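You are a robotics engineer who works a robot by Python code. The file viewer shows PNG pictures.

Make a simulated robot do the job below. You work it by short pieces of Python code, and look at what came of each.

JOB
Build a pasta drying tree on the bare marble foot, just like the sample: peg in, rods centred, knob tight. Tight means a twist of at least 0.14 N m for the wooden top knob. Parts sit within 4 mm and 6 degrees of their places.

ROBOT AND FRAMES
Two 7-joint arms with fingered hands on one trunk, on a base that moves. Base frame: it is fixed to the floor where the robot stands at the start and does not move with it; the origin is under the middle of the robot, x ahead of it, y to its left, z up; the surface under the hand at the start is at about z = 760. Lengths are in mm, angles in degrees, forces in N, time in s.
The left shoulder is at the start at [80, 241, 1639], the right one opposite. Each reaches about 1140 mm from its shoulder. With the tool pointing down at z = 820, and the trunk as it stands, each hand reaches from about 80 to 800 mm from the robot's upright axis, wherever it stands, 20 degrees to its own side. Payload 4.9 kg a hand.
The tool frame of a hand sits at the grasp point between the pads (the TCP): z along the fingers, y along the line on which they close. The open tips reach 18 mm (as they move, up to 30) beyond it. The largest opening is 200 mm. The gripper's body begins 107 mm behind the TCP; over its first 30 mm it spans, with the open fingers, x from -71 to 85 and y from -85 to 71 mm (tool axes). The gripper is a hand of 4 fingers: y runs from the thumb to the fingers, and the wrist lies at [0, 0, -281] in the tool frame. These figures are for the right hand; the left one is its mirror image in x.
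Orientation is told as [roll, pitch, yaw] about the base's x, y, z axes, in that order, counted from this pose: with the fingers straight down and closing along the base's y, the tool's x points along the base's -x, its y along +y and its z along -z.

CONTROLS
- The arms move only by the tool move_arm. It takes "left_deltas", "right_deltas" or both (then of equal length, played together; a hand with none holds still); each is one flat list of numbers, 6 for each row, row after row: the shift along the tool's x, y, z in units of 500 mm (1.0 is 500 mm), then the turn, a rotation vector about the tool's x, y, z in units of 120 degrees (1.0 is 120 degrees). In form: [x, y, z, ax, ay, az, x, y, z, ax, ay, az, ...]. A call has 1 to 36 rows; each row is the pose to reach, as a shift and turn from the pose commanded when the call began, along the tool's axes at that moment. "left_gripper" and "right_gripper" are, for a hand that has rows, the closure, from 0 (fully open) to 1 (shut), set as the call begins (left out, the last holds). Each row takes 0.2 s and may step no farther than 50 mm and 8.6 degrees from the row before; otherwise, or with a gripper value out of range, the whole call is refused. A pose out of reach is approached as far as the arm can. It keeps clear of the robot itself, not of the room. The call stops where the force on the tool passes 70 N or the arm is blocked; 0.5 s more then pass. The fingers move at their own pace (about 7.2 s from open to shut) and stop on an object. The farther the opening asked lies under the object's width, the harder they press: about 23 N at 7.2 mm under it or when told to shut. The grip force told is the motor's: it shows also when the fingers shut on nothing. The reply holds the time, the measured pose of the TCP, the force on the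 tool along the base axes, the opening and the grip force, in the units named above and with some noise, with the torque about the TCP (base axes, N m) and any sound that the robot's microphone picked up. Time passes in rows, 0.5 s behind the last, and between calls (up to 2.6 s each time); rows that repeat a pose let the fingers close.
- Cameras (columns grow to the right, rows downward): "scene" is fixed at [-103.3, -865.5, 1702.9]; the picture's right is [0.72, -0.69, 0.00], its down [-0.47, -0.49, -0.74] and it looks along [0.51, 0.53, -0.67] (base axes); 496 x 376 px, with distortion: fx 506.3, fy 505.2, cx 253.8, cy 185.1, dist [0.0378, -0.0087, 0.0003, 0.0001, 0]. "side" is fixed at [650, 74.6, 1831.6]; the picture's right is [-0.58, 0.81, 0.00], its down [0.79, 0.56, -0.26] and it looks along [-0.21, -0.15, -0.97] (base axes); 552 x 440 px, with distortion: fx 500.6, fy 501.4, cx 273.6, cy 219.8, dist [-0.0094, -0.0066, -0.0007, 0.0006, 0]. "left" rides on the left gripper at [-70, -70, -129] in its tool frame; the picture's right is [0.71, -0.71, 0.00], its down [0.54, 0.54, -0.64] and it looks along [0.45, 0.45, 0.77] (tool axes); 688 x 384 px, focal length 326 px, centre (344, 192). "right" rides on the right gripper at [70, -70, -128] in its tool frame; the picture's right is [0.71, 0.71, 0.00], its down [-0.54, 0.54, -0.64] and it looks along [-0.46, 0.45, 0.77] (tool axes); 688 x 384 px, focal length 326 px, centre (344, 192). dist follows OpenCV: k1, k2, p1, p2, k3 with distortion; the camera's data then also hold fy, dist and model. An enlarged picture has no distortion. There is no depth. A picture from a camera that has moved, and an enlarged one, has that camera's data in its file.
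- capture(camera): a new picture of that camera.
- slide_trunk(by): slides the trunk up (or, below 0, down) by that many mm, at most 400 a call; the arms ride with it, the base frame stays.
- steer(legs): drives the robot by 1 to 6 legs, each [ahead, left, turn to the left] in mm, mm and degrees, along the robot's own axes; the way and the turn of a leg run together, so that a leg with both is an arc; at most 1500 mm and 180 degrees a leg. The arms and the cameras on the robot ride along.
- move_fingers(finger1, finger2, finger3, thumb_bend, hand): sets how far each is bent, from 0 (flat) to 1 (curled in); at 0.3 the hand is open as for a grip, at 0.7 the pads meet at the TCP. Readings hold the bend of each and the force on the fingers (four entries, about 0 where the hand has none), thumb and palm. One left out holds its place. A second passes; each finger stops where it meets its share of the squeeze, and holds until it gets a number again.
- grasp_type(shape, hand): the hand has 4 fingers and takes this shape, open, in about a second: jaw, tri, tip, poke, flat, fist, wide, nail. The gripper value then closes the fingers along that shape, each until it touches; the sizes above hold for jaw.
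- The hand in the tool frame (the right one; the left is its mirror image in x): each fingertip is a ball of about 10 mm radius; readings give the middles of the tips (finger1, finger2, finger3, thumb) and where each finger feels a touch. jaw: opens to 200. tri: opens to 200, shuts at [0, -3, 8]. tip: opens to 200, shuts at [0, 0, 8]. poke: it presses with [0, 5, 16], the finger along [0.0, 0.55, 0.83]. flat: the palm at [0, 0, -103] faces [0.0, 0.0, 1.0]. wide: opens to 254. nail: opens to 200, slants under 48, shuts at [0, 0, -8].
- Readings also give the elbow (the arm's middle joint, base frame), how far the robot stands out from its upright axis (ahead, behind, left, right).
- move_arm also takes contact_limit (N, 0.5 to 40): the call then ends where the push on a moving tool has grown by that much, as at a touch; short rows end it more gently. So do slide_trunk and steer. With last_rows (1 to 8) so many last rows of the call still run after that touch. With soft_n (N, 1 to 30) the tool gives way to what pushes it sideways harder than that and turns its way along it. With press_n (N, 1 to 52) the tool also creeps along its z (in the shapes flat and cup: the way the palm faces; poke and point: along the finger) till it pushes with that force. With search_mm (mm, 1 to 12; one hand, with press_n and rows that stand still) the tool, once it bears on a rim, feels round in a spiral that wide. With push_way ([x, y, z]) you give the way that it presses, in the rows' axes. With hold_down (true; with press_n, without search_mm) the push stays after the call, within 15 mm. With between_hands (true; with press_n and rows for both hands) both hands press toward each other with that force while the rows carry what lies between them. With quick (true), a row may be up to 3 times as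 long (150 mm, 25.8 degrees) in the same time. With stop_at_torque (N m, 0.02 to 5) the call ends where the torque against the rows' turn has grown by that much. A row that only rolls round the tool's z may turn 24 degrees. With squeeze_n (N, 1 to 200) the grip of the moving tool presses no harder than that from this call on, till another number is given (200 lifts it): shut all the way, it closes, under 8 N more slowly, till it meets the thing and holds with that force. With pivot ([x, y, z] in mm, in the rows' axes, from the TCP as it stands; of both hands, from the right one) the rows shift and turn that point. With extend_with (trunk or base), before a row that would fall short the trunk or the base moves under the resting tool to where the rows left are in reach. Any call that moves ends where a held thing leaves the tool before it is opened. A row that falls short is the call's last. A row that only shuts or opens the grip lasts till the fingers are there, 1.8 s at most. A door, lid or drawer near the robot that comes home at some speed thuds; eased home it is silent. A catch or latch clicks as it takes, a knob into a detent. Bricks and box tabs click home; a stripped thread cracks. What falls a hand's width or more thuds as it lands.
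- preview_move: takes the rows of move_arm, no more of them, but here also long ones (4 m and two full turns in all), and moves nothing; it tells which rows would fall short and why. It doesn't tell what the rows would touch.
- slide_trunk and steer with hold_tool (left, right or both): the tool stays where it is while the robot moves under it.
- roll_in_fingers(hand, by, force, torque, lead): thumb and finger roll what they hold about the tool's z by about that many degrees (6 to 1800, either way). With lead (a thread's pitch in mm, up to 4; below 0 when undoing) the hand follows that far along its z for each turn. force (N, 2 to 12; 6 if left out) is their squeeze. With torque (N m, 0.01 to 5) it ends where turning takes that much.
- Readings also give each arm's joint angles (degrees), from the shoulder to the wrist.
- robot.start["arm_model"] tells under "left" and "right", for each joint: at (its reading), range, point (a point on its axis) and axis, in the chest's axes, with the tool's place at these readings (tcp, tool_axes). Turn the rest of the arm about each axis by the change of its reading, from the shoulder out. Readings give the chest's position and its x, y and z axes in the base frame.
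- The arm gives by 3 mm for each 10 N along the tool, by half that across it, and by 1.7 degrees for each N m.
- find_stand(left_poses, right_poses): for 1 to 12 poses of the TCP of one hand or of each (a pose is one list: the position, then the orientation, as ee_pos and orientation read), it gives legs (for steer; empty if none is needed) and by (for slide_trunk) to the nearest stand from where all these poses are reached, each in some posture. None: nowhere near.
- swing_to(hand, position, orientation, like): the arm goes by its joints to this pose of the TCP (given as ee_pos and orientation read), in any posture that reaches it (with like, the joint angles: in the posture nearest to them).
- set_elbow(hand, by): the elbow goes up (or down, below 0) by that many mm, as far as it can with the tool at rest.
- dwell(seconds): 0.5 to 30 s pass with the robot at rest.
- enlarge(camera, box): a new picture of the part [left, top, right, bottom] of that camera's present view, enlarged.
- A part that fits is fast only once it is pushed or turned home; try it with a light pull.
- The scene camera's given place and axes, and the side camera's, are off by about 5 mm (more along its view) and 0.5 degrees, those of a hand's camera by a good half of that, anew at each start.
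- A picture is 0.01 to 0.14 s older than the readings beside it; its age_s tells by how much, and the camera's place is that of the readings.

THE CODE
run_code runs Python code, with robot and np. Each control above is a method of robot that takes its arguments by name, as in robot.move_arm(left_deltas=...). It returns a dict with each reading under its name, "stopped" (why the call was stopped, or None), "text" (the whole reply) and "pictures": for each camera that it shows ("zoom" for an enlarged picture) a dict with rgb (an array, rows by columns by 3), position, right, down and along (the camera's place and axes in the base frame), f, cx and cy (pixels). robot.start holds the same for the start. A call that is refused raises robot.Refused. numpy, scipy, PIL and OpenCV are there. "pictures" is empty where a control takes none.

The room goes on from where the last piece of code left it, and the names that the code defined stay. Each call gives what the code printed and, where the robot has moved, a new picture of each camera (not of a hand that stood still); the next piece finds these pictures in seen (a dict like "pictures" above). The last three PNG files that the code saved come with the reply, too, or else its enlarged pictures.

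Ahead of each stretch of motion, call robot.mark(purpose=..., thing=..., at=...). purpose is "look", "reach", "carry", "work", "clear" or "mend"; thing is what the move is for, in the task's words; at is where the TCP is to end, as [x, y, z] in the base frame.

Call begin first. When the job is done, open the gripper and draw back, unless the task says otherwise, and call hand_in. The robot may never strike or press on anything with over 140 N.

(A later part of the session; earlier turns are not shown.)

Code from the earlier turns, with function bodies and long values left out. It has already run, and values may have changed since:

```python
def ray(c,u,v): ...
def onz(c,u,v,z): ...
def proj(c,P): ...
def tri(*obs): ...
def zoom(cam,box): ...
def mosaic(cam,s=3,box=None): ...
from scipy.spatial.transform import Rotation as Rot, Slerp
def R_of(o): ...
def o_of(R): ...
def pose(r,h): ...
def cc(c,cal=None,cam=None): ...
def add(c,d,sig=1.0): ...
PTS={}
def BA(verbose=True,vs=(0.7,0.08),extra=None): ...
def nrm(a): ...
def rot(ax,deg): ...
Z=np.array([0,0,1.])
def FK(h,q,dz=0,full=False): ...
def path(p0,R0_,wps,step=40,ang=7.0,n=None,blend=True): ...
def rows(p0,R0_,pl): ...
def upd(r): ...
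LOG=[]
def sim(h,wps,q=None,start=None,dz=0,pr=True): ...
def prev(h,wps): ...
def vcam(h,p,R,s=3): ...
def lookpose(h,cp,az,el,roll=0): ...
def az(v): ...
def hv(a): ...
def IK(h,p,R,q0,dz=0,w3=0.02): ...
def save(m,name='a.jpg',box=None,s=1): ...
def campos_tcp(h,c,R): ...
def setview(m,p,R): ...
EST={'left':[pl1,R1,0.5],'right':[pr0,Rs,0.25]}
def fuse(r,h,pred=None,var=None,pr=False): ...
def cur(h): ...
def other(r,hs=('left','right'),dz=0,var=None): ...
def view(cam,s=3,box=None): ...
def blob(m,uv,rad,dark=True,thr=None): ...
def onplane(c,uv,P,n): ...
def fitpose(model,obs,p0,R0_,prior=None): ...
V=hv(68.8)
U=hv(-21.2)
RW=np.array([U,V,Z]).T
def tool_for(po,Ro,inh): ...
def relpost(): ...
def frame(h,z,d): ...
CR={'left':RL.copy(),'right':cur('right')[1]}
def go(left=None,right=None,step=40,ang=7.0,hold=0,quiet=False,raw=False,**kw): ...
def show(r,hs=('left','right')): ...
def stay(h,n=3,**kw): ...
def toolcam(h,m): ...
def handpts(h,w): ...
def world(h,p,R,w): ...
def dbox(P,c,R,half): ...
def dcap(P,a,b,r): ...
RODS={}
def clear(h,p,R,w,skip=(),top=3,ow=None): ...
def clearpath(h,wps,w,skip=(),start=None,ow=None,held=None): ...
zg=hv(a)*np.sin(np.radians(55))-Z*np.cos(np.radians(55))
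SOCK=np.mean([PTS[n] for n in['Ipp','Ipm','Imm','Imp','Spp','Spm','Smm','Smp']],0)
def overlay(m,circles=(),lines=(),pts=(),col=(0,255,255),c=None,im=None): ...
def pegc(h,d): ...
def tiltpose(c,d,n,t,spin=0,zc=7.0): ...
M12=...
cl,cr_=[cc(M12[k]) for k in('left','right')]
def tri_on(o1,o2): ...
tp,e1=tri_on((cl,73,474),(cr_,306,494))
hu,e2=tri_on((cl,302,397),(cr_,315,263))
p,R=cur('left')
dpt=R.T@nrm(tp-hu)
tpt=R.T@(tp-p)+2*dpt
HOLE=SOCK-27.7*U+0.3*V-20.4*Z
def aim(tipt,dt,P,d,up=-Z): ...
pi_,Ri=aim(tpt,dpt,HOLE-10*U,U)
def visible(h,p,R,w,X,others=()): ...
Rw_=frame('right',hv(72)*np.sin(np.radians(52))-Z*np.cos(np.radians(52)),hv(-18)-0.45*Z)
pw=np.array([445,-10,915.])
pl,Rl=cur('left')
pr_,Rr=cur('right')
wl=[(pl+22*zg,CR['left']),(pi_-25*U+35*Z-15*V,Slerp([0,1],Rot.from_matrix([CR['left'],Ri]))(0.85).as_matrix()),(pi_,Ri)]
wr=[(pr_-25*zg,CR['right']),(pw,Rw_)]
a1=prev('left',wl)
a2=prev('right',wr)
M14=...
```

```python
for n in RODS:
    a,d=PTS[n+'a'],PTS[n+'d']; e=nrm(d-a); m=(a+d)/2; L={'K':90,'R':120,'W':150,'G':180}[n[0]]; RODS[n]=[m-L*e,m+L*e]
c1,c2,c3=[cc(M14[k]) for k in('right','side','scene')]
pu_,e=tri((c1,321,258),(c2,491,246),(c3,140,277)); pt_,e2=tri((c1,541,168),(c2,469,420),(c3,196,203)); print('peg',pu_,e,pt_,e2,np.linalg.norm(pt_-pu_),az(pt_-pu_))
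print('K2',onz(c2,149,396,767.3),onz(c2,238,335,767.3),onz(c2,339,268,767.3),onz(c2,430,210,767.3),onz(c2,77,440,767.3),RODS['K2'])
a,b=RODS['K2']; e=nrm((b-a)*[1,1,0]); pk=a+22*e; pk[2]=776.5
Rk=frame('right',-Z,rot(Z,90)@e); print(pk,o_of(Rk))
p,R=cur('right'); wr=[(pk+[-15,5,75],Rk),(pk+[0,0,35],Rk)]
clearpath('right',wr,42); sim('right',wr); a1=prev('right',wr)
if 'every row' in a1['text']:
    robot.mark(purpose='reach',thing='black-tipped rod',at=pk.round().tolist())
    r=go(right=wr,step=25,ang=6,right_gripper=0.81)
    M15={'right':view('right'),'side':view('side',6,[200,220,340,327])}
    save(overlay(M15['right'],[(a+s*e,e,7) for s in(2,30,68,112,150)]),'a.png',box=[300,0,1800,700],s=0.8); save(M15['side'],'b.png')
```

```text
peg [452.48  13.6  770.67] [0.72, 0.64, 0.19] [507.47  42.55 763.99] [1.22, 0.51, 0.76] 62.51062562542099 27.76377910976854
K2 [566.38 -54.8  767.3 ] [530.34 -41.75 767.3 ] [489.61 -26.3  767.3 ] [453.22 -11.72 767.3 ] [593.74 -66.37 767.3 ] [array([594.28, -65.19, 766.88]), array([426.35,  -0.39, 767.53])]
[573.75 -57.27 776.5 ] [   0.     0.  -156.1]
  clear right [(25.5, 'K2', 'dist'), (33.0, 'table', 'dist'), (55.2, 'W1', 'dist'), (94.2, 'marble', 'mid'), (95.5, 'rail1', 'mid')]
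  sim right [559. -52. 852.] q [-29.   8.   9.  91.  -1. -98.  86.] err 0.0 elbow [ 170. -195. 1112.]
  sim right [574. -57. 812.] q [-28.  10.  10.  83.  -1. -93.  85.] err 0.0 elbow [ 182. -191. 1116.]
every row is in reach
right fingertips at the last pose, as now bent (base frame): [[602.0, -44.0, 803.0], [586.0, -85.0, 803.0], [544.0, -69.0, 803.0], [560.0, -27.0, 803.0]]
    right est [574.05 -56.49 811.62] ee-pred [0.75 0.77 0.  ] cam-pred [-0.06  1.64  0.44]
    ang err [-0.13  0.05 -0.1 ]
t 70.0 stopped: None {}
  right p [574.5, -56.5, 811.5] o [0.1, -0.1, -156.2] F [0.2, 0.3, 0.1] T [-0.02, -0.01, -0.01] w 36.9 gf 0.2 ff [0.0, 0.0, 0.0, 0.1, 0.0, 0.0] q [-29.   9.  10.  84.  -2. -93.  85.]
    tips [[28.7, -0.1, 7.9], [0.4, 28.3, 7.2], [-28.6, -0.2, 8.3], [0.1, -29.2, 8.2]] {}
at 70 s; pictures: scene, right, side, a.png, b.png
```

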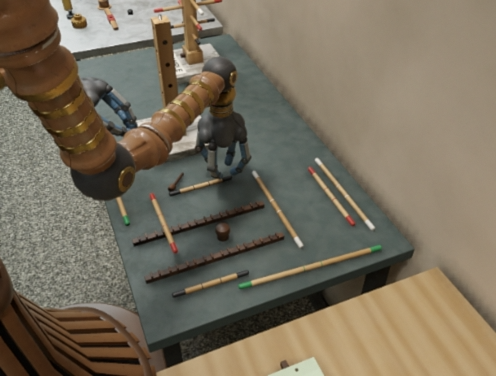

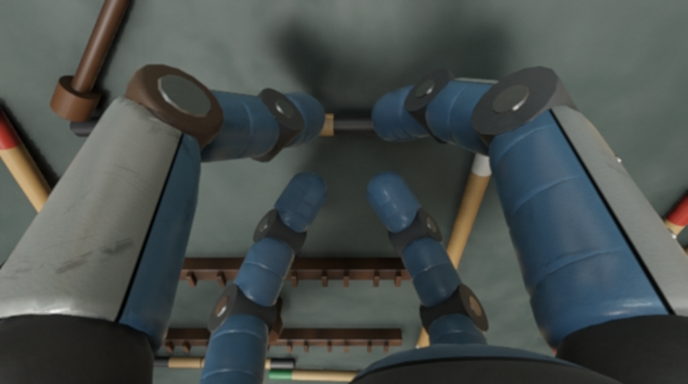

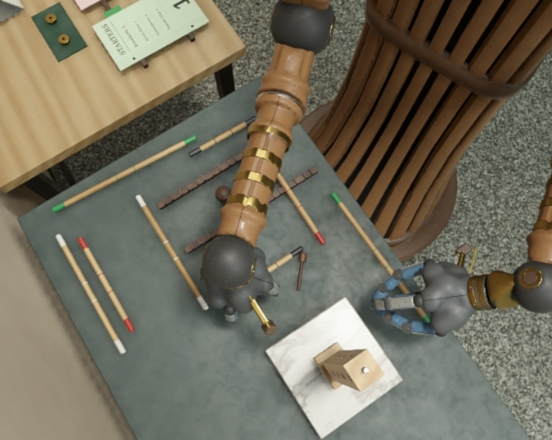

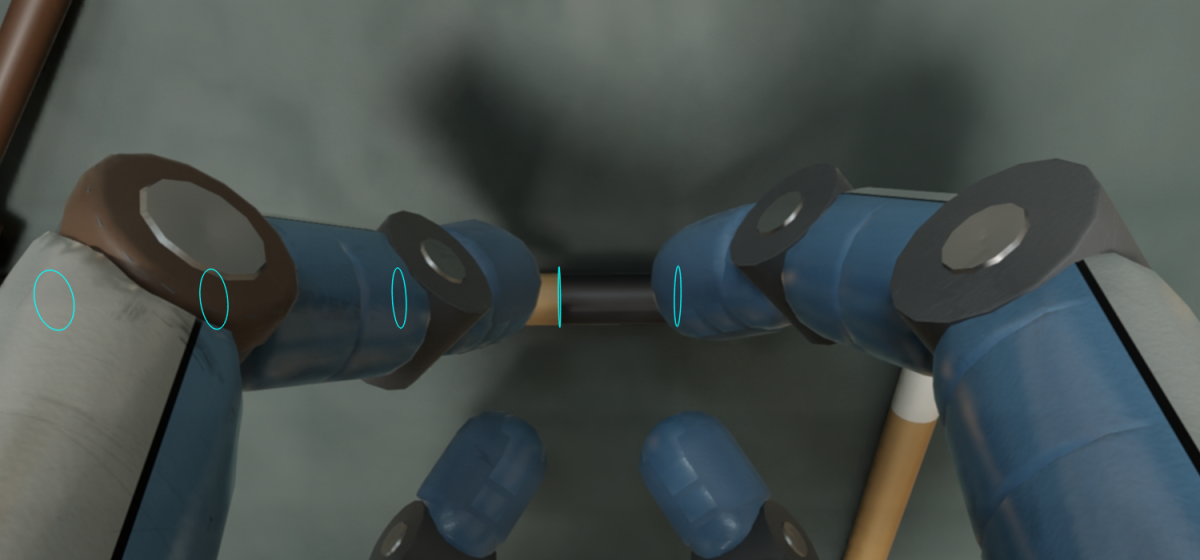

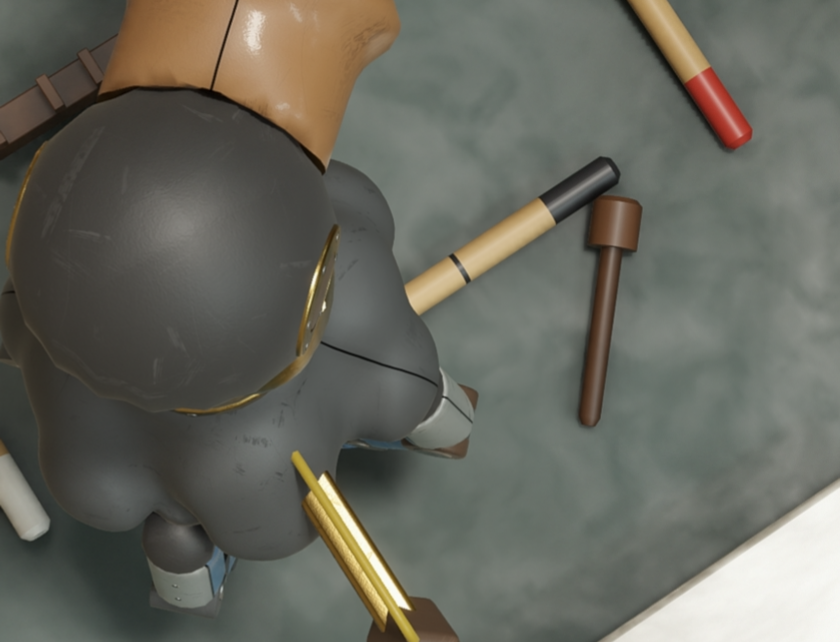

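```python
pk=a+24*e+0.3*rot(Z,90)@e; pk[2]=774.5
r=go(right=[(pk+[0,0,z_],Rk) for z_ in(30,18,9,6,4.5,3,1.5,0)],raw=True,contact_limit=7)
z1=zoom('right',[260,110,440,230]); z2=zoom('scene',[185,145,268,208])
```

```text
right est [570.86 -56.22 779.71] ee-pred [-1.08  0.63  4.9 ] cam-pred [-0.68  0.59  5.72]
    ang err [-0.09 -0.04 -0.1 ]
t 72.7 stopped: stopped in row 8 (right hand): the force on the tool changed by as much as was asked; the commanded pose now lies on the row's line, as far along as the tool got {'stopped in row 8 (right hand)': "the force on the tool changed by as much as was asked; the commanded pose now lies on the row's line, as far along as the tool got"}
  right p [570.7, -56.2, 779.4] o [0.1, 0.0, -156.2] F [-0.3, -0.4, 0.3] T [0.02, -0.01, 0.02] w 38.0 gf 0.1 ff [0.0, 0.0, 0.0, 0.0, 0.1, 0.1] q [-29.   9.  10.  80.  -2. -88.  85.]
    tips [[28.7, -0.1, 7.9], [0.4, 28.3, 7.2], [-28.6, -0.2, 8.3], [0.1, -29.2, 8.2]] {}
at 73 s; pictures: scene, right, left, side, 535_zoom.png, 536_zoom.png
```

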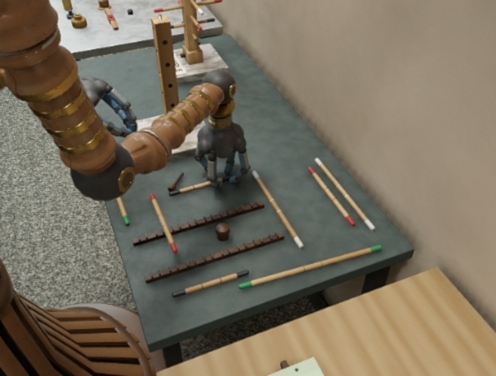

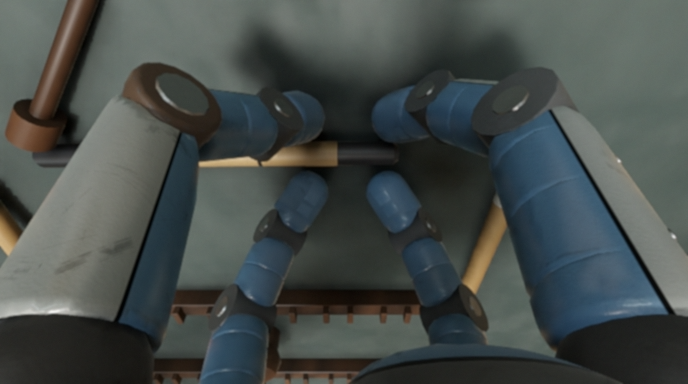

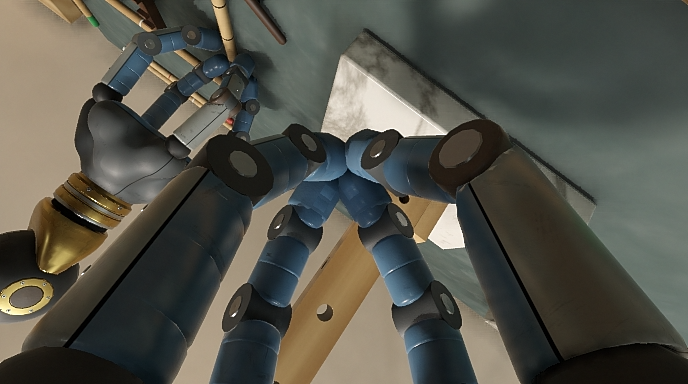

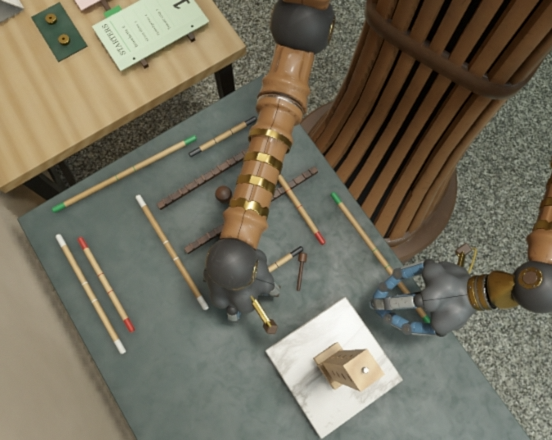

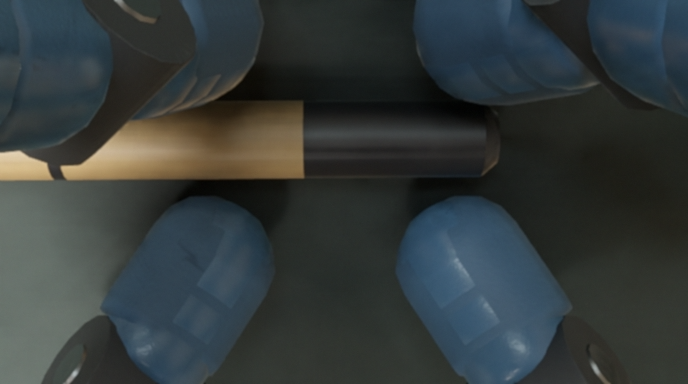

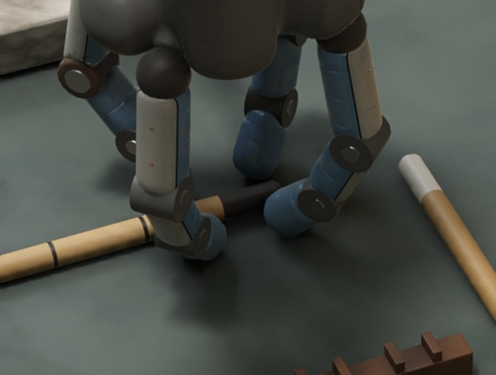

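```python
DR=np.array([nrm([-1,1,0]),nrm([1,1,0]),[0,0,1]])
z1['cam']='right'; tc=toolcam('right',z1); o,d=ray(tc,303,139.5); print('rod in hand, by width',DR@(o+d*12*z1['f']/79/(d@tc['along'])),'on mid plane',DR@onplane(tc,(303,139.5),np.zeros(3),DR[0]))
p,R=cur('right')
r=go(right=[(p-[0,0,5.5],CR['right'])],step=2.5,right_gripper=0.85)
print((DR@np.array(r['right_fingertips']).T).T)
z1=zoom('right',[260,110,440,230])
r=stay('right',2,right_gripper=1.0,squeeze_n=16); print((DR@np.array(r['right_fingertips']).T).T)
if 'right_touch' in r: print([DR@np.array(t) for t in r['right_touch'] if t])
z2=zoom('right',[260,110,440,230]); z3=zoom('left',[170,10,300,140])
```

```text
rod in hand, by width [-1.3  -5.05 10.86] on mid plane [-0.   -5.11 12.84]
    right est [571.72 -56.78 779.72] ee-pred [ 0.34 -0.18  4.89] cam-pred [ 1.64 -1.13  6.5 ]
    ang err [ 0.   -0.11 -0.04]
t 77.0 stopped: stopped in row 3 (right hand): the held thing left the tool; the commanded pose is now the measured one {'stopped in row 3 (right hand)': 'the held thing left the tool; the commanded pose is now the measured one'}
  right p [571.2, -56.4, 779.1] o [0.1, 0.1, -156.2] F [0.2, -0.7, 3.5] T [0.02, -0.02, 0.03] w 31.0 gf 0.0 ff [0.9, 0.3, 0.6, 0.0, 1.2, 0.0] q [-29.   9.  10.  79.  -2. -88.  85.]
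    tips [[25.0, -0.8, 8.3], [0.3, 24.7, 8.6], [-25.4, 0.2, 8.0], [0.4, -25.4, 7.8]] {'right_touch': [[23.0, -2.3, 19.1], [0.1, 23.3, 18.7], [-23.1, -0.4, 18.7], [-0.5, -26.1, 19.0]]}
[[-18.24  17.11   8.3 ]
 [ 17.25  17.68   8.6 ]
 [ 18.1  -17.82   8.  ]
 [-18.24 -17.68   7.8 ]]
t 78.9 stopped: None {}
  right p [571.2, -56.1, 779.5] o [0.1, 0.1, -156.2] F [-1.0, 0.3, 4.1] T [0.0, 0.01, -0.02] w 15.9 gf 5.4 ff [3.5, 3.9, 4.2, 0.0, 4.9, 0.0] q [-29.   9.  10.  79.  -2. -88.  85.]
    tips [[14.9, -1.8, 7.4], [-1.5, 14.9, 7.2], [-14.8, 1.0, 7.2], [0.6, -16.4, 7.4]] {'right_mean force': [-0.22, 0.21, 4.05], 'right_touch': [[9.8, 2.6, 10.6], [3.0, 9.8, 11.3], [-11.8, -2.9, 10.5], [-4.8, -11.3, 11.2]]}
[[-11.81   9.26   7.4 ]
 [ 11.6    9.48   7.2 ]
 [ 11.17  -9.76   7.2 ]
 [-12.02 -11.17   7.4 ]]
[array([-5.09,  8.77, 10.6 ]), array([ 4.81,  9.05, 11.3 ]), array([  6.29, -10.39,  10.5 ]), array([ -4.6 , -11.38,  11.2 ])]
at 79 s; pictures: scene, right, side, 541_zoom.png, 545_zoom.png, 546_zoom.png
```

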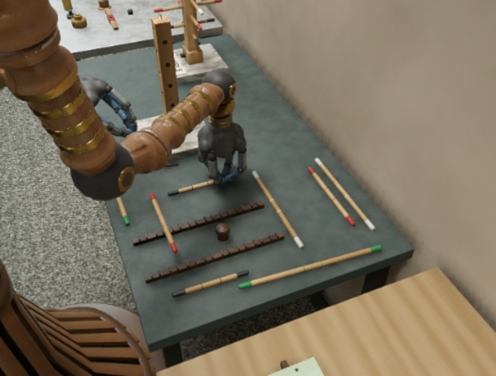

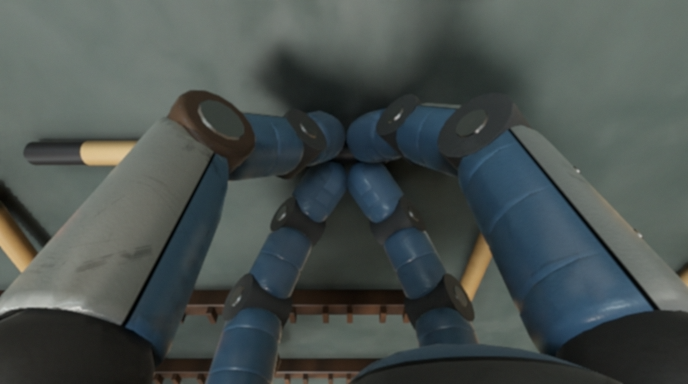

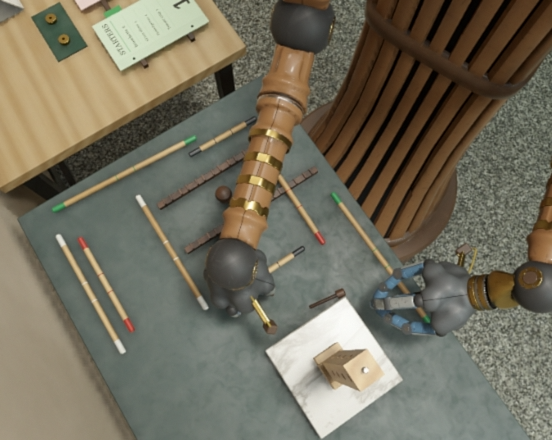

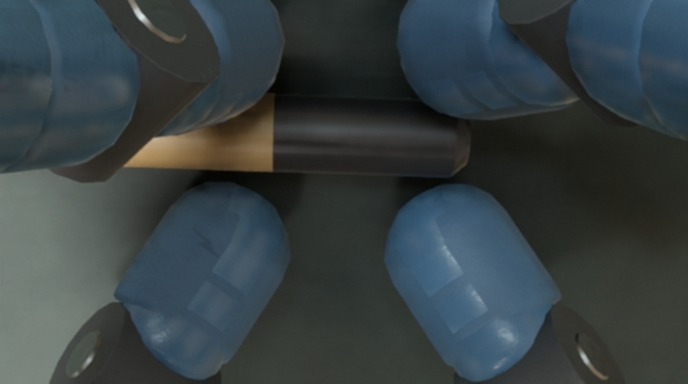

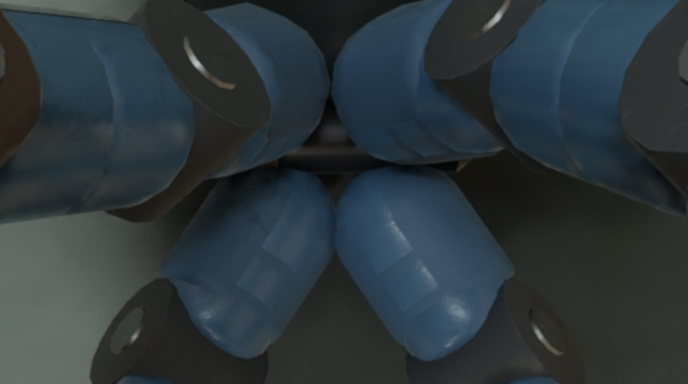

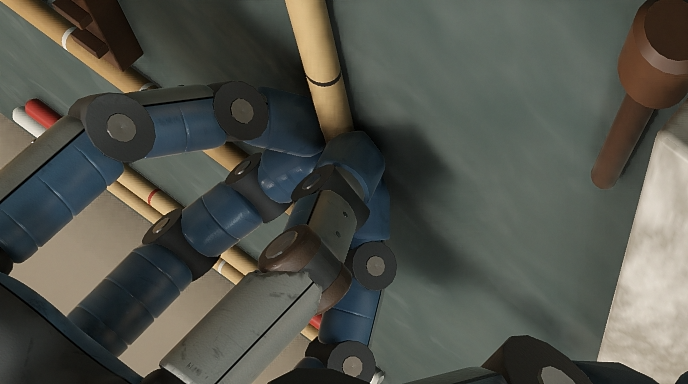

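```python
A0=view('right',5,[0,100,460,200])
p,R=cur('right')
robot.mark(purpose='carry',thing='black-tipped rod',at=(p+[0,0,7]).round().tolist())
r=go(right=[(p+[0,0,7],CR['right'])],step=3.5)
print((DR@np.array(r['right_fingertips']).T).T)
if 'right_touch' in r: print([DR@np.array(t) for t in r['right_touch'] if t])
A1=view('right',5,[0,100,460,200])
save(np.vstack([A0['rgb'],A1['rgb']]),'a.png',s=0.7)
M16={'side':view('side',6,[280,260,380,340]),'left':view('left',4,[220,0,420,130])}
save(M16['side'],'b.png');save(M16['left'],'c.png')
```

```text
right est [571.89 -56.36 786.5 ] ee-pred [ 0.08  0.13 -1.53] cam-pred [ 0.98  1.58 -0.53]
    ang err [ 0.   -0.04 -0.02]
t 83.9 stopped: None {}
  right p [571.8, -56.5, 785.4] o [0.1, 0.1, -156.2] F [-0.9, -0.4, -0.5] T [0.01, -0.02, -0.02] w 14.5 gf 10.9 ff [6.3, 6.2, 6.3, 0.0, 6.0, 0.1] q [-29.   9.  10.  80.  -2. -89.  86.]
    tips [[14.3, -1.6, 6.8], [-1.9, 13.8, 7.2], [-13.9, 2.5, 6.2], [0.2, -12.4, 6.0]] {'right_touch': [[10.6, 2.3, 15.3], [1.3, 11.5, 15.1], [-11.0, -2.3, 14.9], [-2.6, -11.1, 13.0]]}
[[-11.24   8.98   6.8 ]
 [ 11.1    8.41   7.2 ]
 [ 11.6   -8.06   6.2 ]
 [ -8.91  -8.63   6.  ]]
[array([-5.87,  9.12, 15.3 ]), array([ 7.21,  9.05, 15.1 ]), array([ 6.15, -9.4 , 14.9 ]), array([-6.01, -9.69, 13.  ])]
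at 87 s; pictures: scene, right, side, a.png, b.png, c.png
```

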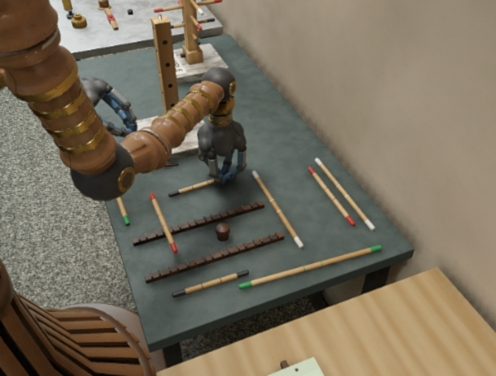

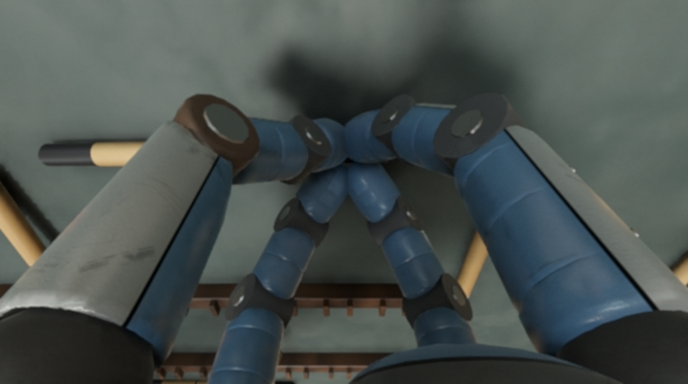

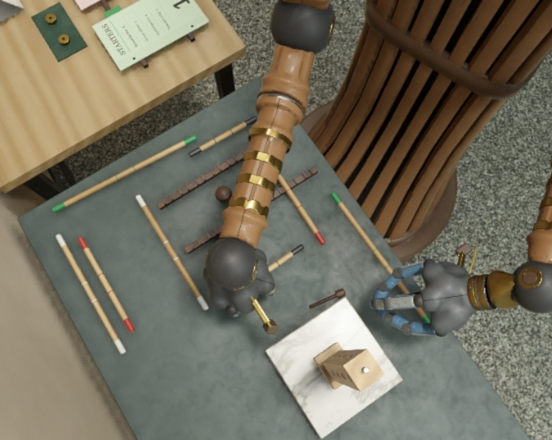

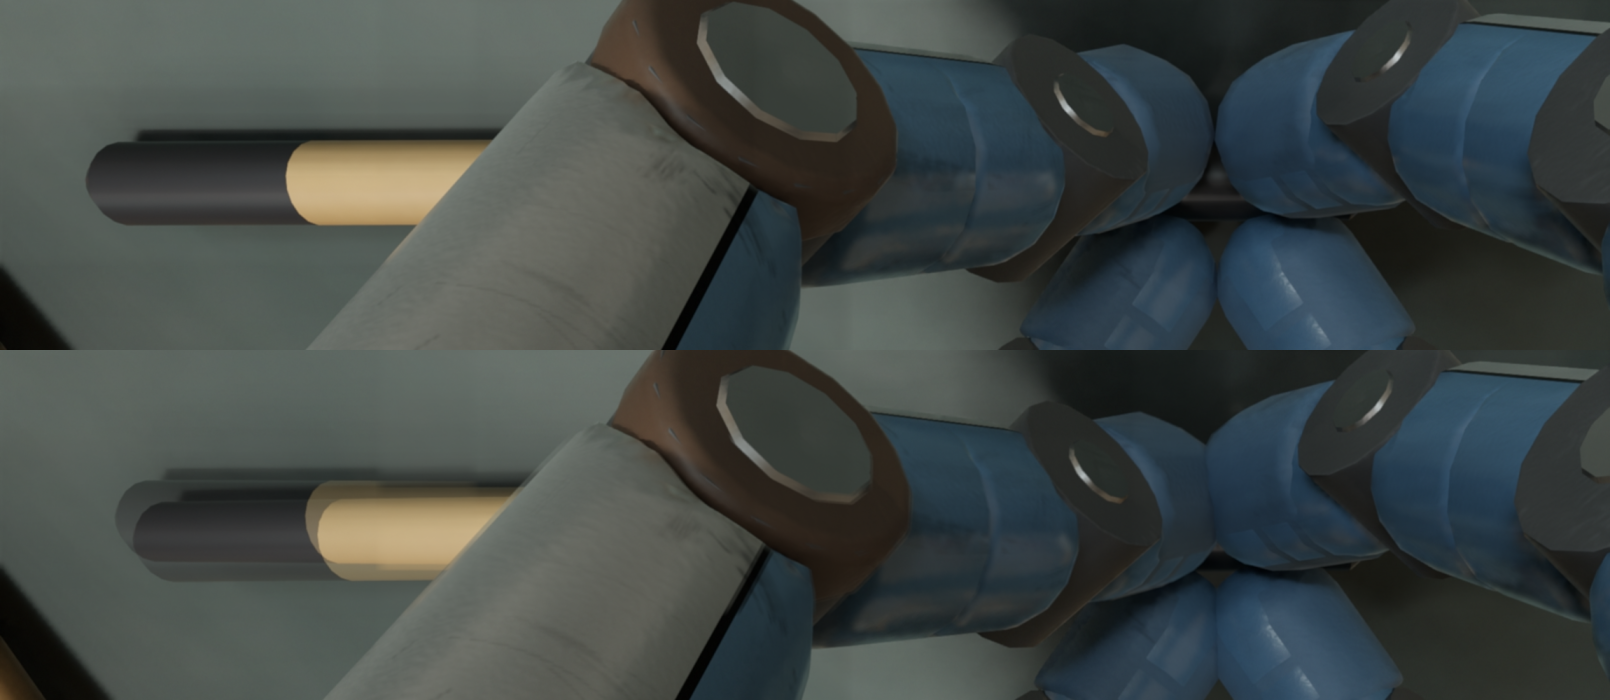

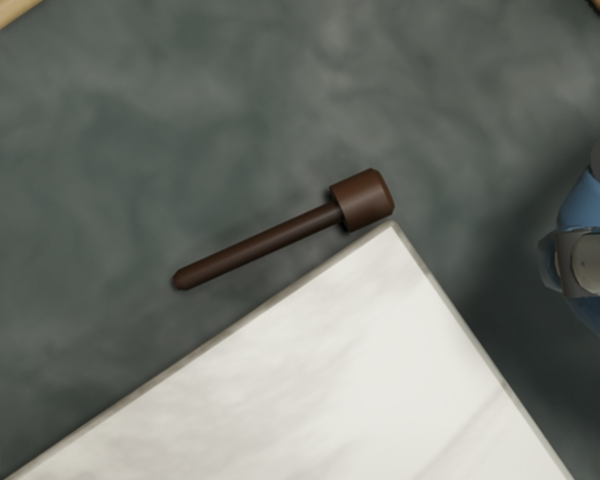

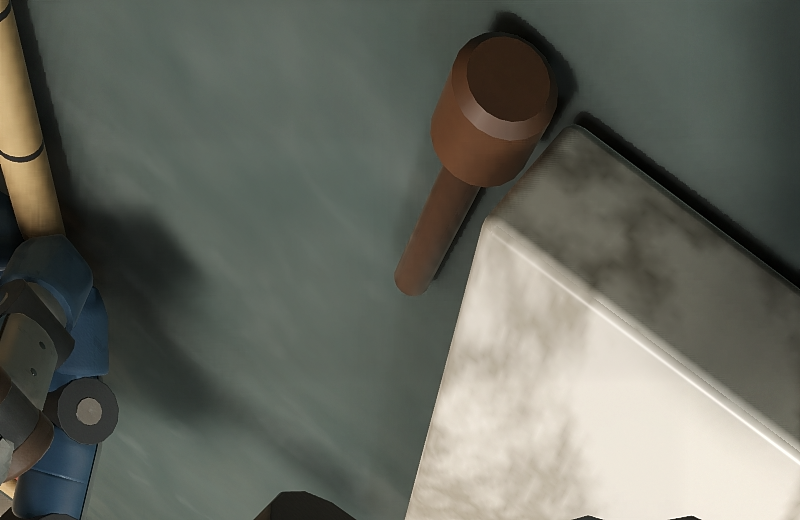

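```python
c1,c2=cc(M16['side']),cc(M16['left'])
hd=onz(c1,381,193,770.5); tp=onz(c1,178,280,765); print(RW.T@(hd-SOCK),RW.T@(tp-SOCK))
hd2=onz(c2,504,85,770.5); tp2=onz(c2,412,280,765); print(RW.T@(hd2-SOCK),RW.T@(tp2-SOCK),'corner',RW.T@(onz(c2,575,125,763)-SOCK),RW.T@(onz(c1,392,222,790)-SOCK),RW.T@(onz(c1,0,474,763)-SOCK),RW.T@(onz(c2,404,520,791)-SOCK))
p,R=cur('right')
robot.mark(purpose='clear',thing='black-tipped rod',at=(p+[-30,20,75]).round().tolist())
r=go(right=[(p+[0,0,25],CR['right']),(p+[-35,20,80],R_of([0,0,-105]))],step=20,ang=7.5)
z=zoom('side',[200,220,360,347])
```

```text
[-105.13 -108.4   -65.39] [ -28.52 -123.07  -70.89]
[-106.01 -109.73  -65.39] [ -31.24 -122.1   -70.89] corner [-99.24 -98.6  -72.89] [-98.84 -97.69 -45.89] [  60.74 -102.23  -72.89] [ 18.78 -98.88 -44.89]
    right est [536.74 -36.47 866.62] ee-pred [-0.09 -0.14 -0.  ] cam-pred [-0.67 -0.38  0.65]
    ang err [ 0.02 -0.32 -0.1 ]
t 90.0 stopped: None {}
  right p [536.8, -36.5, 866.5] o [0.3, 0.1, -105.1] F [-0.7, -0.2, -0.3] T [-0.02, -0.01, -0.04] w 15.2 gf 16.5 ff [12.9, 13.7, 13.9, 0.0, 13.5, 0.0] q [ -28.    5.    4.   96.   -0. -101.   39.]
    tips [[13.3, -3.2, 6.5], [-2.5, 13.7, 5.6], [-14.8, 3.1, 5.6], [-0.4, -12.2, 6.1]] {'right_touch': [[9.3, 0.7, 12.3], [0.2, 10.1, 12.5], [-9.9, 0.9, 13.3], [-2.1, -11.1, 12.2]]}
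at 90 s; pictures: scene, right, side, 583_zoom.png
```

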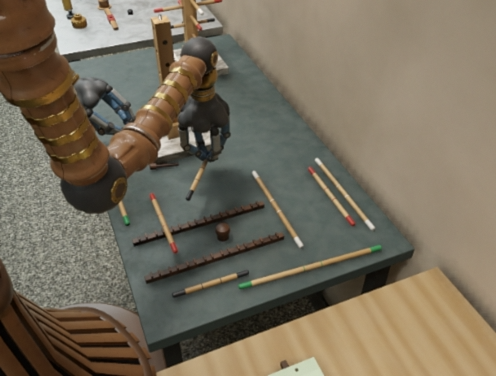

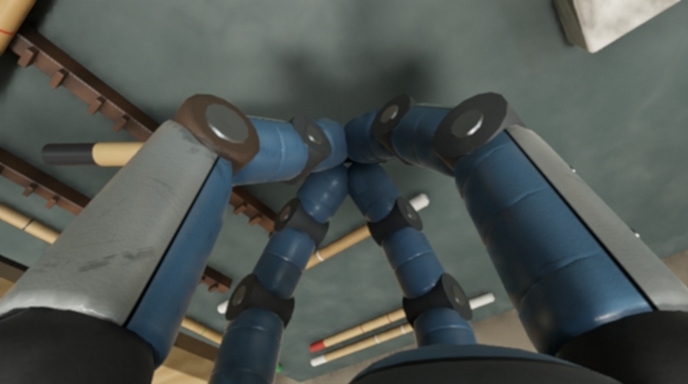

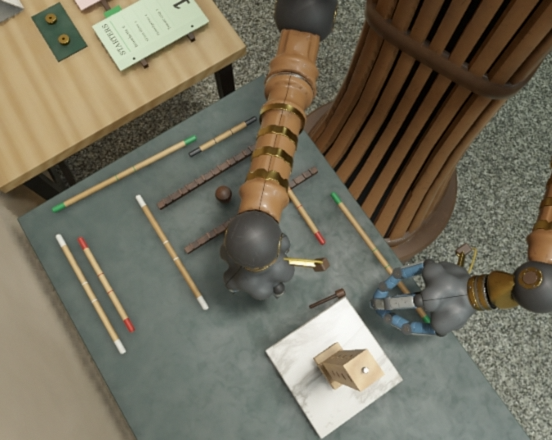

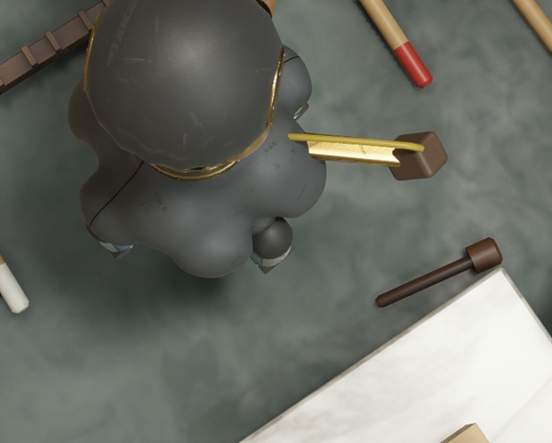

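```python
A2=zoom('right',[0,100,172,196]); z2=zoom('scene',[160,135,243,205]); z3=zoom('left',[20,20,260,200])
print(robot.capture(camera='right')['text'])
```

```text
taken
at 93 s; pictures: 585_zoom.png, 586_zoom.png, 587_zoom.png
```

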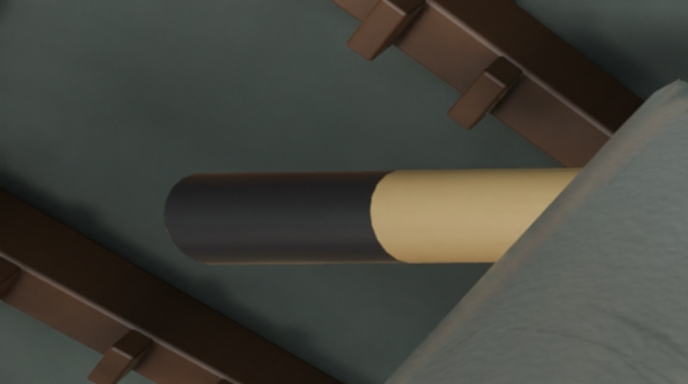

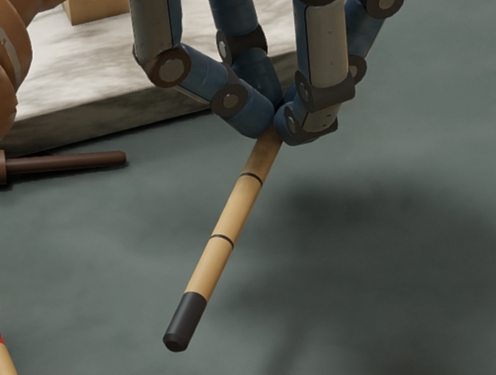

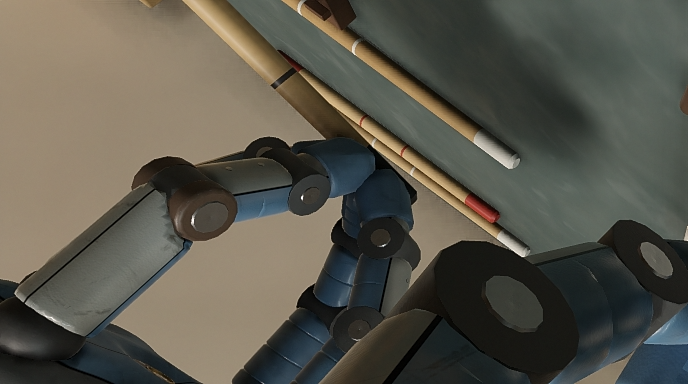

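```python
def zv(z,cam):
    z['cam']=cam
    if cam in EST: setview(z,*cur(cam))
    return cc(z)
ca,cb,cd=zv(A2,'right'),zv(z2,'scene'),zv(z3,'left')
p,R=cur('right')
X1,e1=tri((cb,251,179),(cd,288,77)); X2,e2=tri((cb,195,298),(ca,398,216)); print(e1,e2,np.linalg.norm(X1-X2))
x1,x2=DR@R.T@(X1-p),DR@R.T@(X2-p); print(x1,x2,'at grip',x1-(x2-x1)*x1[1]/(x2-x1)[1])
for l in LOG[-22:]:
    print(l['time_s'],'L',l['left_gripper_force'],l['left_finger forces'],l['left_bend'],'R',l['right_gripper_force'],l['right_bend'])
```

```text
[2.01, 2.01] [0.41, 0.41] 82.11517864501513
[  1.17 -45.31  17.32] [   3.82 -127.37   18.68] at grip [-0.3   0.   16.57]
33.8 L 0.0 [0.1, 0.1, 0.0, 0.0, 0.1, 0.1] [0.3, 0.3, 0.3, 0.3] R 0.1 [0.53, 0.53, 0.53, 0.52]
35.4 L 0.0 [0.0, 0.0, 0.0, 0.0, 0.1, 0.0] [0.3, 0.3, 0.3, 0.3] R 0.0 [0.53, 0.52, 0.52, 0.52]
39.4 L 0.0 [0.0, 0.0, 0.0, 0.0, 0.1, 0.0] [0.3, 0.3, 0.3, 0.3] R 0.0 [0.64, 0.64, 0.64, 0.64]
41.1 L 0.1 [0.0, 0.1, 0.0, 0.1, 0.0, 0.0] [0.3, 0.3, 0.3, 0.3] R 0.0 [0.64, 0.64, 0.64, 0.64]
42.3 L 0.1 [0.0, 0.0, 0.0, 0.0, 0.0, 0.1] [0.3, 0.3, 0.3, 0.3] R 0.1 [0.64, 0.66, 0.64, 0.67]
43.1 L 0.1 [0.0, 0.1, 0.0, 0.0, 0.0, 0.0] [0.3, 0.3, 0.3, 0.3] R 1.8 [0.64, 0.65, 0.64, 0.72]
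44.1 L 0.1 [0.1, 0.1, 0.0, 0.1, 0.0, 0.1] [0.3, 0.3, 0.3, 0.3] R 1.3 [0.64, 0.68, 0.64, 0.68]
46.3 L 0.0 [0.0, 0.0, 0.0, 0.0, 0.0, 0.1] [0.3, 0.3, 0.3, 0.3] R 15.5 [0.7, 0.7, 0.7, 0.68]
51.6 L 0.0 [0.0, 0.0, 0.0, 0.0, 0.0, 0.0] [0.61, 0.61, 0.61, 0.61] R 14.6 [0.7, 0.7, 0.7, 0.68]
53.3 L 0.1 [0.0, 0.0, 0.0, 0.0, 0.1, 0.0] [0.62, 0.62, 0.62, 0.62] R 15.2 [0.7, 0.7, 0.7, 0.68]
56.1 L 11.5 [0.0, 0.0, 0.1, 0.1, 0.1, 0.0] [0.7, 0.71, 0.7, 0.68] R 15.0 [0.7, 0.7, 0.7, 0.68]
57.3 L 0.0 [0.1, 0.0, 0.1, 0.0, 0.0, 0.0] [0.61, 0.61, 0.61, 0.61] R 15.1 [0.7, 0.7, 0.7, 0.68]
60.2 L 0.1 [0.1, 0.0, 0.1, 0.1, 0.0, 0.0] [0.61, 0.61, 0.61, 0.61] R 15.2 [0.7, 0.7, 0.7, 0.68]
62.5 L 9.8 [7.9, 4.2, 8.7, 0.0, 6.6, 0.0] [0.68, 0.68, 0.68, 0.65] R 15.2 [0.7, 0.7, 0.7, 0.68]
63.7 L 9.4 [9.0, 3.6, 9.4, 0.0, 5.7, 0.0] [0.68, 0.68, 0.68, 0.65] R 0.2 [0.64, 0.64, 0.64, 0.65]
66.5 L 0.0 [0.0, 0.0, 0.0, 0.0, 0.0, 0.1] [0.69, 0.67, 0.7, 0.67] R 0.0 [0.61, 0.61, 0.61, 0.61]
70.0 L 3.1 [0.1, 0.0, 0.0, 0.1, 0.0, 0.0] [0.7, 0.68, 0.7, 0.69] R 0.2 [0.62, 0.63, 0.62, 0.63]
72.7 L 3.2 [0.1, 0.0, 0.0, 0.0, 0.1, 0.1] [0.7, 0.69, 0.7, 0.68] R 0.1 [0.62, 0.63, 0.62, 0.62]
77.0 L 3.0 [0.1, 0.0, 0.0, 0.0, 0.1, 0.1] [0.7, 0.69, 0.7, 0.68] R 0.0 [0.64, 0.64, 0.64, 0.64]
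78.9 L 3.3 [0.1, 0.0, 0.0, 0.1, 0.1, 0.1] [0.7, 0.69, 0.7, 0.68] R 5.4 [0.69, 0.69, 0.68, 0.67]
83.9 L 2.8 [0.0, 0.1, 0.0, 0.0, 0.0, 0.0] [0.7, 0.69, 0.7, 0.68] R 10.9 [0.69, 0.69, 0.69, 0.67]
90.0 L 2.8 [0.0, 0.0, 0.1, 0.1, 0.0, 0.0] [0.7, 0.69, 0.7, 0.68] R 16.5 [0.7, 0.7, 0.69, 0.67]
at 93 s; pictures: none, as the robot has not moved
```

```python
RODS.pop('K2',None); TAB=761.0
def uv(u,v,z): P=SOCK+u*U+v*V; P[2]=z; return P
def tframe(h,a,t,spin=0):
    d=hv(a); t=np.radians(t); return frame(h,-Z*np.cos(t)+d*np.sin(t),d)@rot([0,0,1],spin)
def bytip(P,R,tip): return P-R@np.array(tip,float),R
Rl=tframe('left',-21,36); print(Rl@np.array([-1,0,0])@V,Rl@np.array([0,-1,0])@V)
tipv=[0,-45,8] if Rl@np.array([0,-1,0])@V>0 else [-45,0,8]
start=bytip(uv(-112.5,-86,TAB+12.5),Rl,tipv)
rake=[bytip(uv(u,v,TAB+12.5),tframe('left',a,36),tipv) for u,v,a in[(-111.5,-100,-21),(-107.5,-110,-19),(-101,-120,-15),(-99,-135,-7),(-95,-155,3),(-90,-168,10)]]
Rr=R_of([0,0,-66]); wr=[(np.array([670,-75,850.]),Rr),(np.array([690,-82,808.]),Rr)]
ow=(*wr[-1],15)
wl=[(start[0]+[-10,0,32],Rl),(start[0]+[-2,0,20],Rl)]
clearpath('left',wl,70); clearpath('left',[start]+rake,70,start=wl[-1],ow=ow); clearpath('right',wr,15); sim('left',wl+[start,rake[-1]])
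a1=prev('left',wl+[start]+rake); a2=prev('right',wr)
if 'every row' in a1['text'] and 'every row' in a2['text']:
    robot.mark(purpose='mend',thing='peg',at=start[0].round().tolist())
    r=go(left=wl,right=wr,step=22,ang=6,left_gripper=0.65)
    M17={'left':view('left',3,[150,0,540,300])}
    phd,ptp=uv(-105.5,-109,770.5),uv(-30,-122.5,765); dp=nrm(ptp-phd)
    save(overlay(M17['left'],pegc(phd,dp),[(uv(-99.5,-99.5,761),uv(-99.5,-99.5,792)),(uv(-99.5,-99.5,761),uv(-99.5,0,761))]),'a.png')
```

```text
-0.7090993401953982 0.7051056063047173
  clear left [(4.5, 'marble', 'dist'), (23.0, 'table', 'dist'), (48.9, 'socket', 'dist'), (52.4, 'hand', 'prox'), (55.2, 'R1', 'mid')]
  clear left [(0.1, 'marble', 'dist'), (3.0, 'table', 'dist'), (10.7, 'R1', 'mid'), (44.8, 'G2', 'prox'), (46.0, 'socket', 'mid')]
  clear right [(24.3, 'W1', 'dist'), (29.5, 'table', 'dist'), (93.6, 'marble', 'prox'), (100.4, 'R2', 'mid'), (119.7, 'rail1', 'mid')]
  sim left [455. 110. 831.] q [-10. -28.  -5. 113.   3. -49. -54.] err 0.0 elbow [ -94.  269. 1134.]
  sim left [463. 110. 819.] q [-10. -27.  -4. 111.   4. -48. -55.] err 0.0 elbow [ -85.  267. 1130.]
  sim left [465. 110. 799.] q [-10. -26.  -4. 107.   4. -46. -55.] err 0.0 elbow [ -79.  266. 1128.]
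  sim left [475.  35. 799.] q [-17. -16. -20.  99. -35. -61.  11.] err 0.0 elbow [ -10.  255. 1108.]
every row is in reach
left fingertips at the last pose, as now bent (base frame): [[474.0, 27.0, 788.0], [488.0, 26.0, 797.0], [484.0, 42.0, 798.0], [470.0, 43.0, 787.0]]
every row is in reach
right fingertips at the last pose, as now bent (base frame): [[682.0, -71.0, 800.0], [703.0, -78.0, 800.0], [698.0, -93.0, 800.0], [679.0, -87.0, 800.0]]
    left est [463.21 110.19 819.24] ee-pred [-0.87 -0.76  1.22] cam-pred [0.34 0.15 1.53]
    ang err [-0.02 -0.17 -0.27]
    right est [689.59 -82.34 807.53] ee-pred [-1.  -0.2 -0.8] cam-pred [-0.19 -1.08 -0.72]
    ang err [-0.17  0.14 -0.2 ]
t 97.7 stopped: None {}
  left p [462.5, 109.6, 819.9] o [27.3, 24.7, -150.2] F [1.1, 0.1, -0.3] T [-0.04, 0.01, -0.01] w 70.2 gf 0.1 ff [0.1, 0.0, 0.1, 0.1, 0.0, 0.0] q [ -5. -28.  -7. 111.   4. -48. -58.]
    tips [[-45.1, -0.3, 7.9], [0.6, 44.8, 8.5], [44.2, -1.1, 7.5], [0.4, -44.5, 8.0]] {}
  right p [689.0, -82.2, 807.2] o [-0.2, -0.1, -66.2] F [-0.2, -1.0, -0.4] T [-0.01, -0.01, 0.0] w 15.2 gf 15.8 ff [12.7, 13.6, 13.9, 0.0, 13.4, 0.1] q [-16.  24.   3.  62.  -1. -86. -10.]
    tips [[13.3, -3.2, 6.5], [-2.5, 13.7, 5.6], [-14.8, 3.1, 5.6], [-0.4, -12.2, 6.1]] {'right_touch': [[9.1, 0.0, 12.8], [-0.3, 10.2, 12.3], [-10.0, 1.4, 13.0], [-2.8, -10.0, 12.0]]}
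at 98 s; pictures: scene, right, left, side, a.png
```

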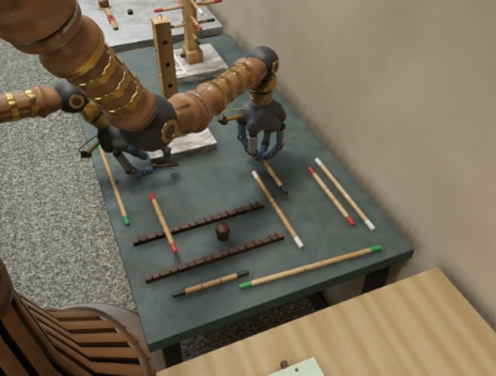

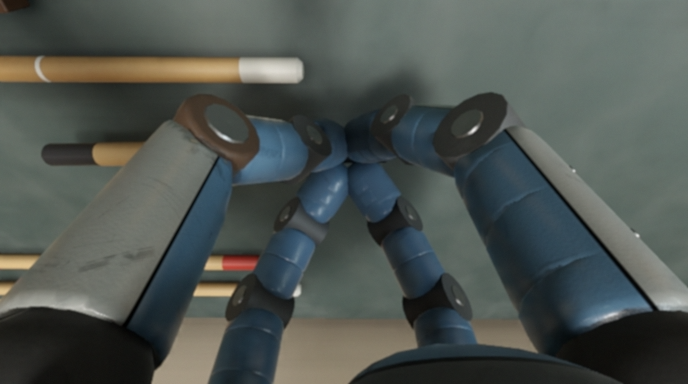

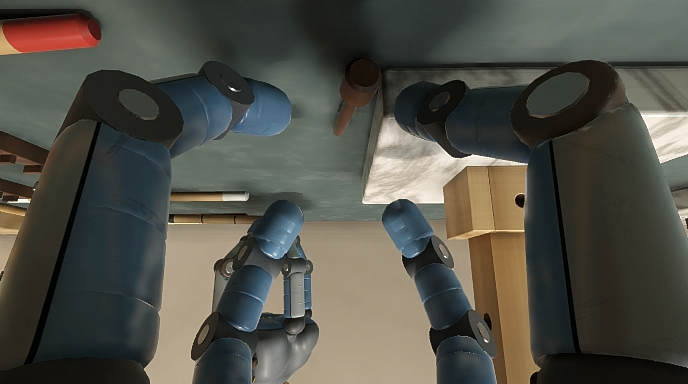

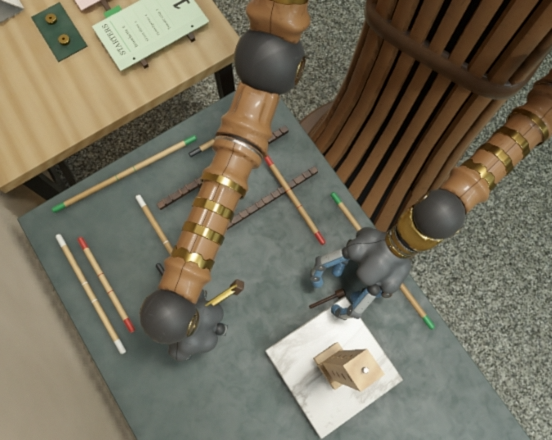

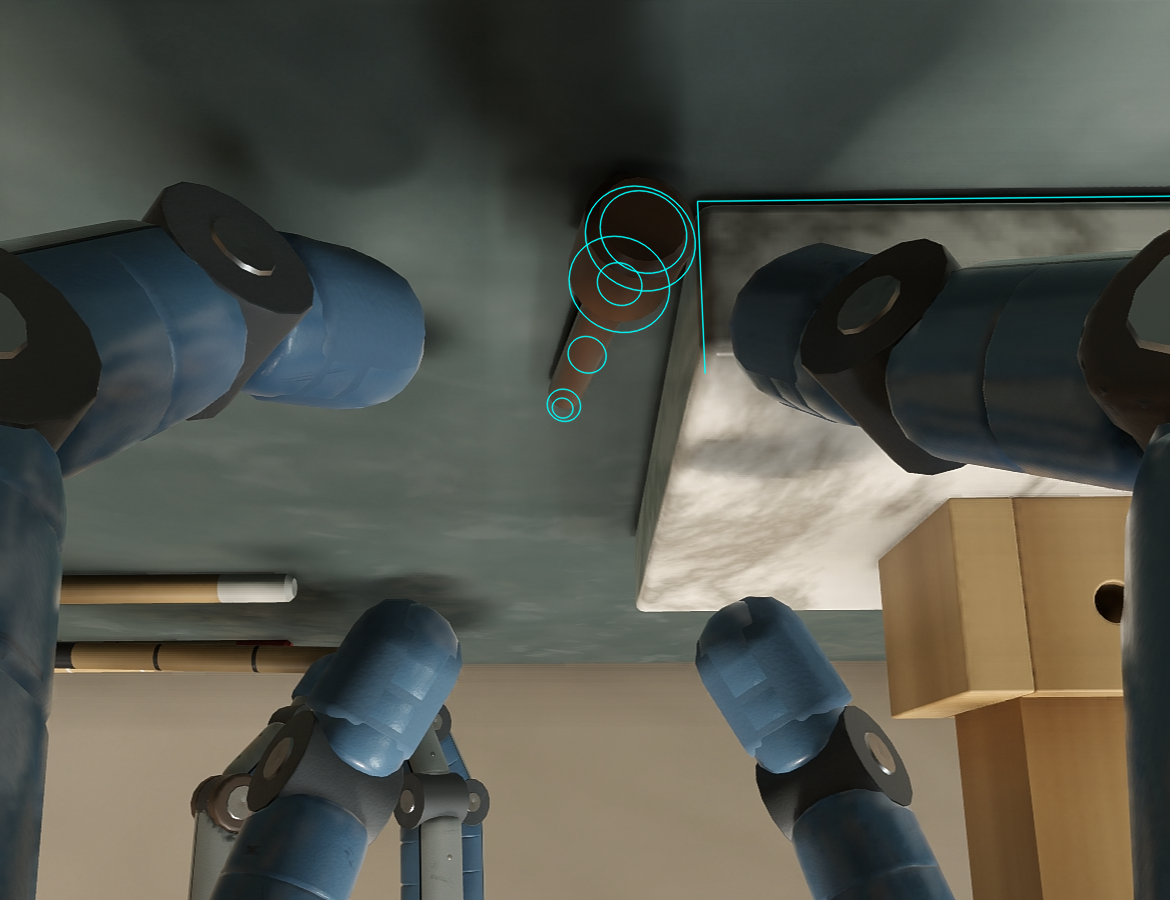

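```python
robot.mark(purpose='mend',thing='peg',at=rake[-1][0].round().tolist())
pl=path(*cur('left'),[start],8,5)+path(*start,rake,4.5,3)
print(len(pl))
r=go(left=pl,raw=True,contact_limit=8)
M18={'left':view('left',3,[150,0,540,300]),'side':view('side',6,[240,225,360,330])}
save(M18['left'],'a.png'); save(M18['side'],'b.png')
```

```text
25
    left est [474.8   35.03 798.57] ee-pred [-0.1  -0.53 -1.08] cam-pred [ 0.68 -0.87  1.02]
    ang err [ 0.25 -0.04 -0.29]
t 103.1 stopped: None {}
  left p [474.6, 34.8, 797.6] o [27.1, 24.8, -119.3] F [0.2, -0.4, -0.1] T [0.0, 0.0, -0.01] w 70.4 gf 0.0 ff [0.1, 0.1, 0.0, 0.1, 0.0, 0.0] q [  5. -20. -34. 100. -38. -56.   3.]
    tips [[-45.1, -0.3, 7.9], [0.6, 44.8, 8.5], [44.2, -1.1, 7.5], [0.4, -44.5, 8.0]] {}
at 103 s; pictures: scene, left, side, a.png, b.png
```

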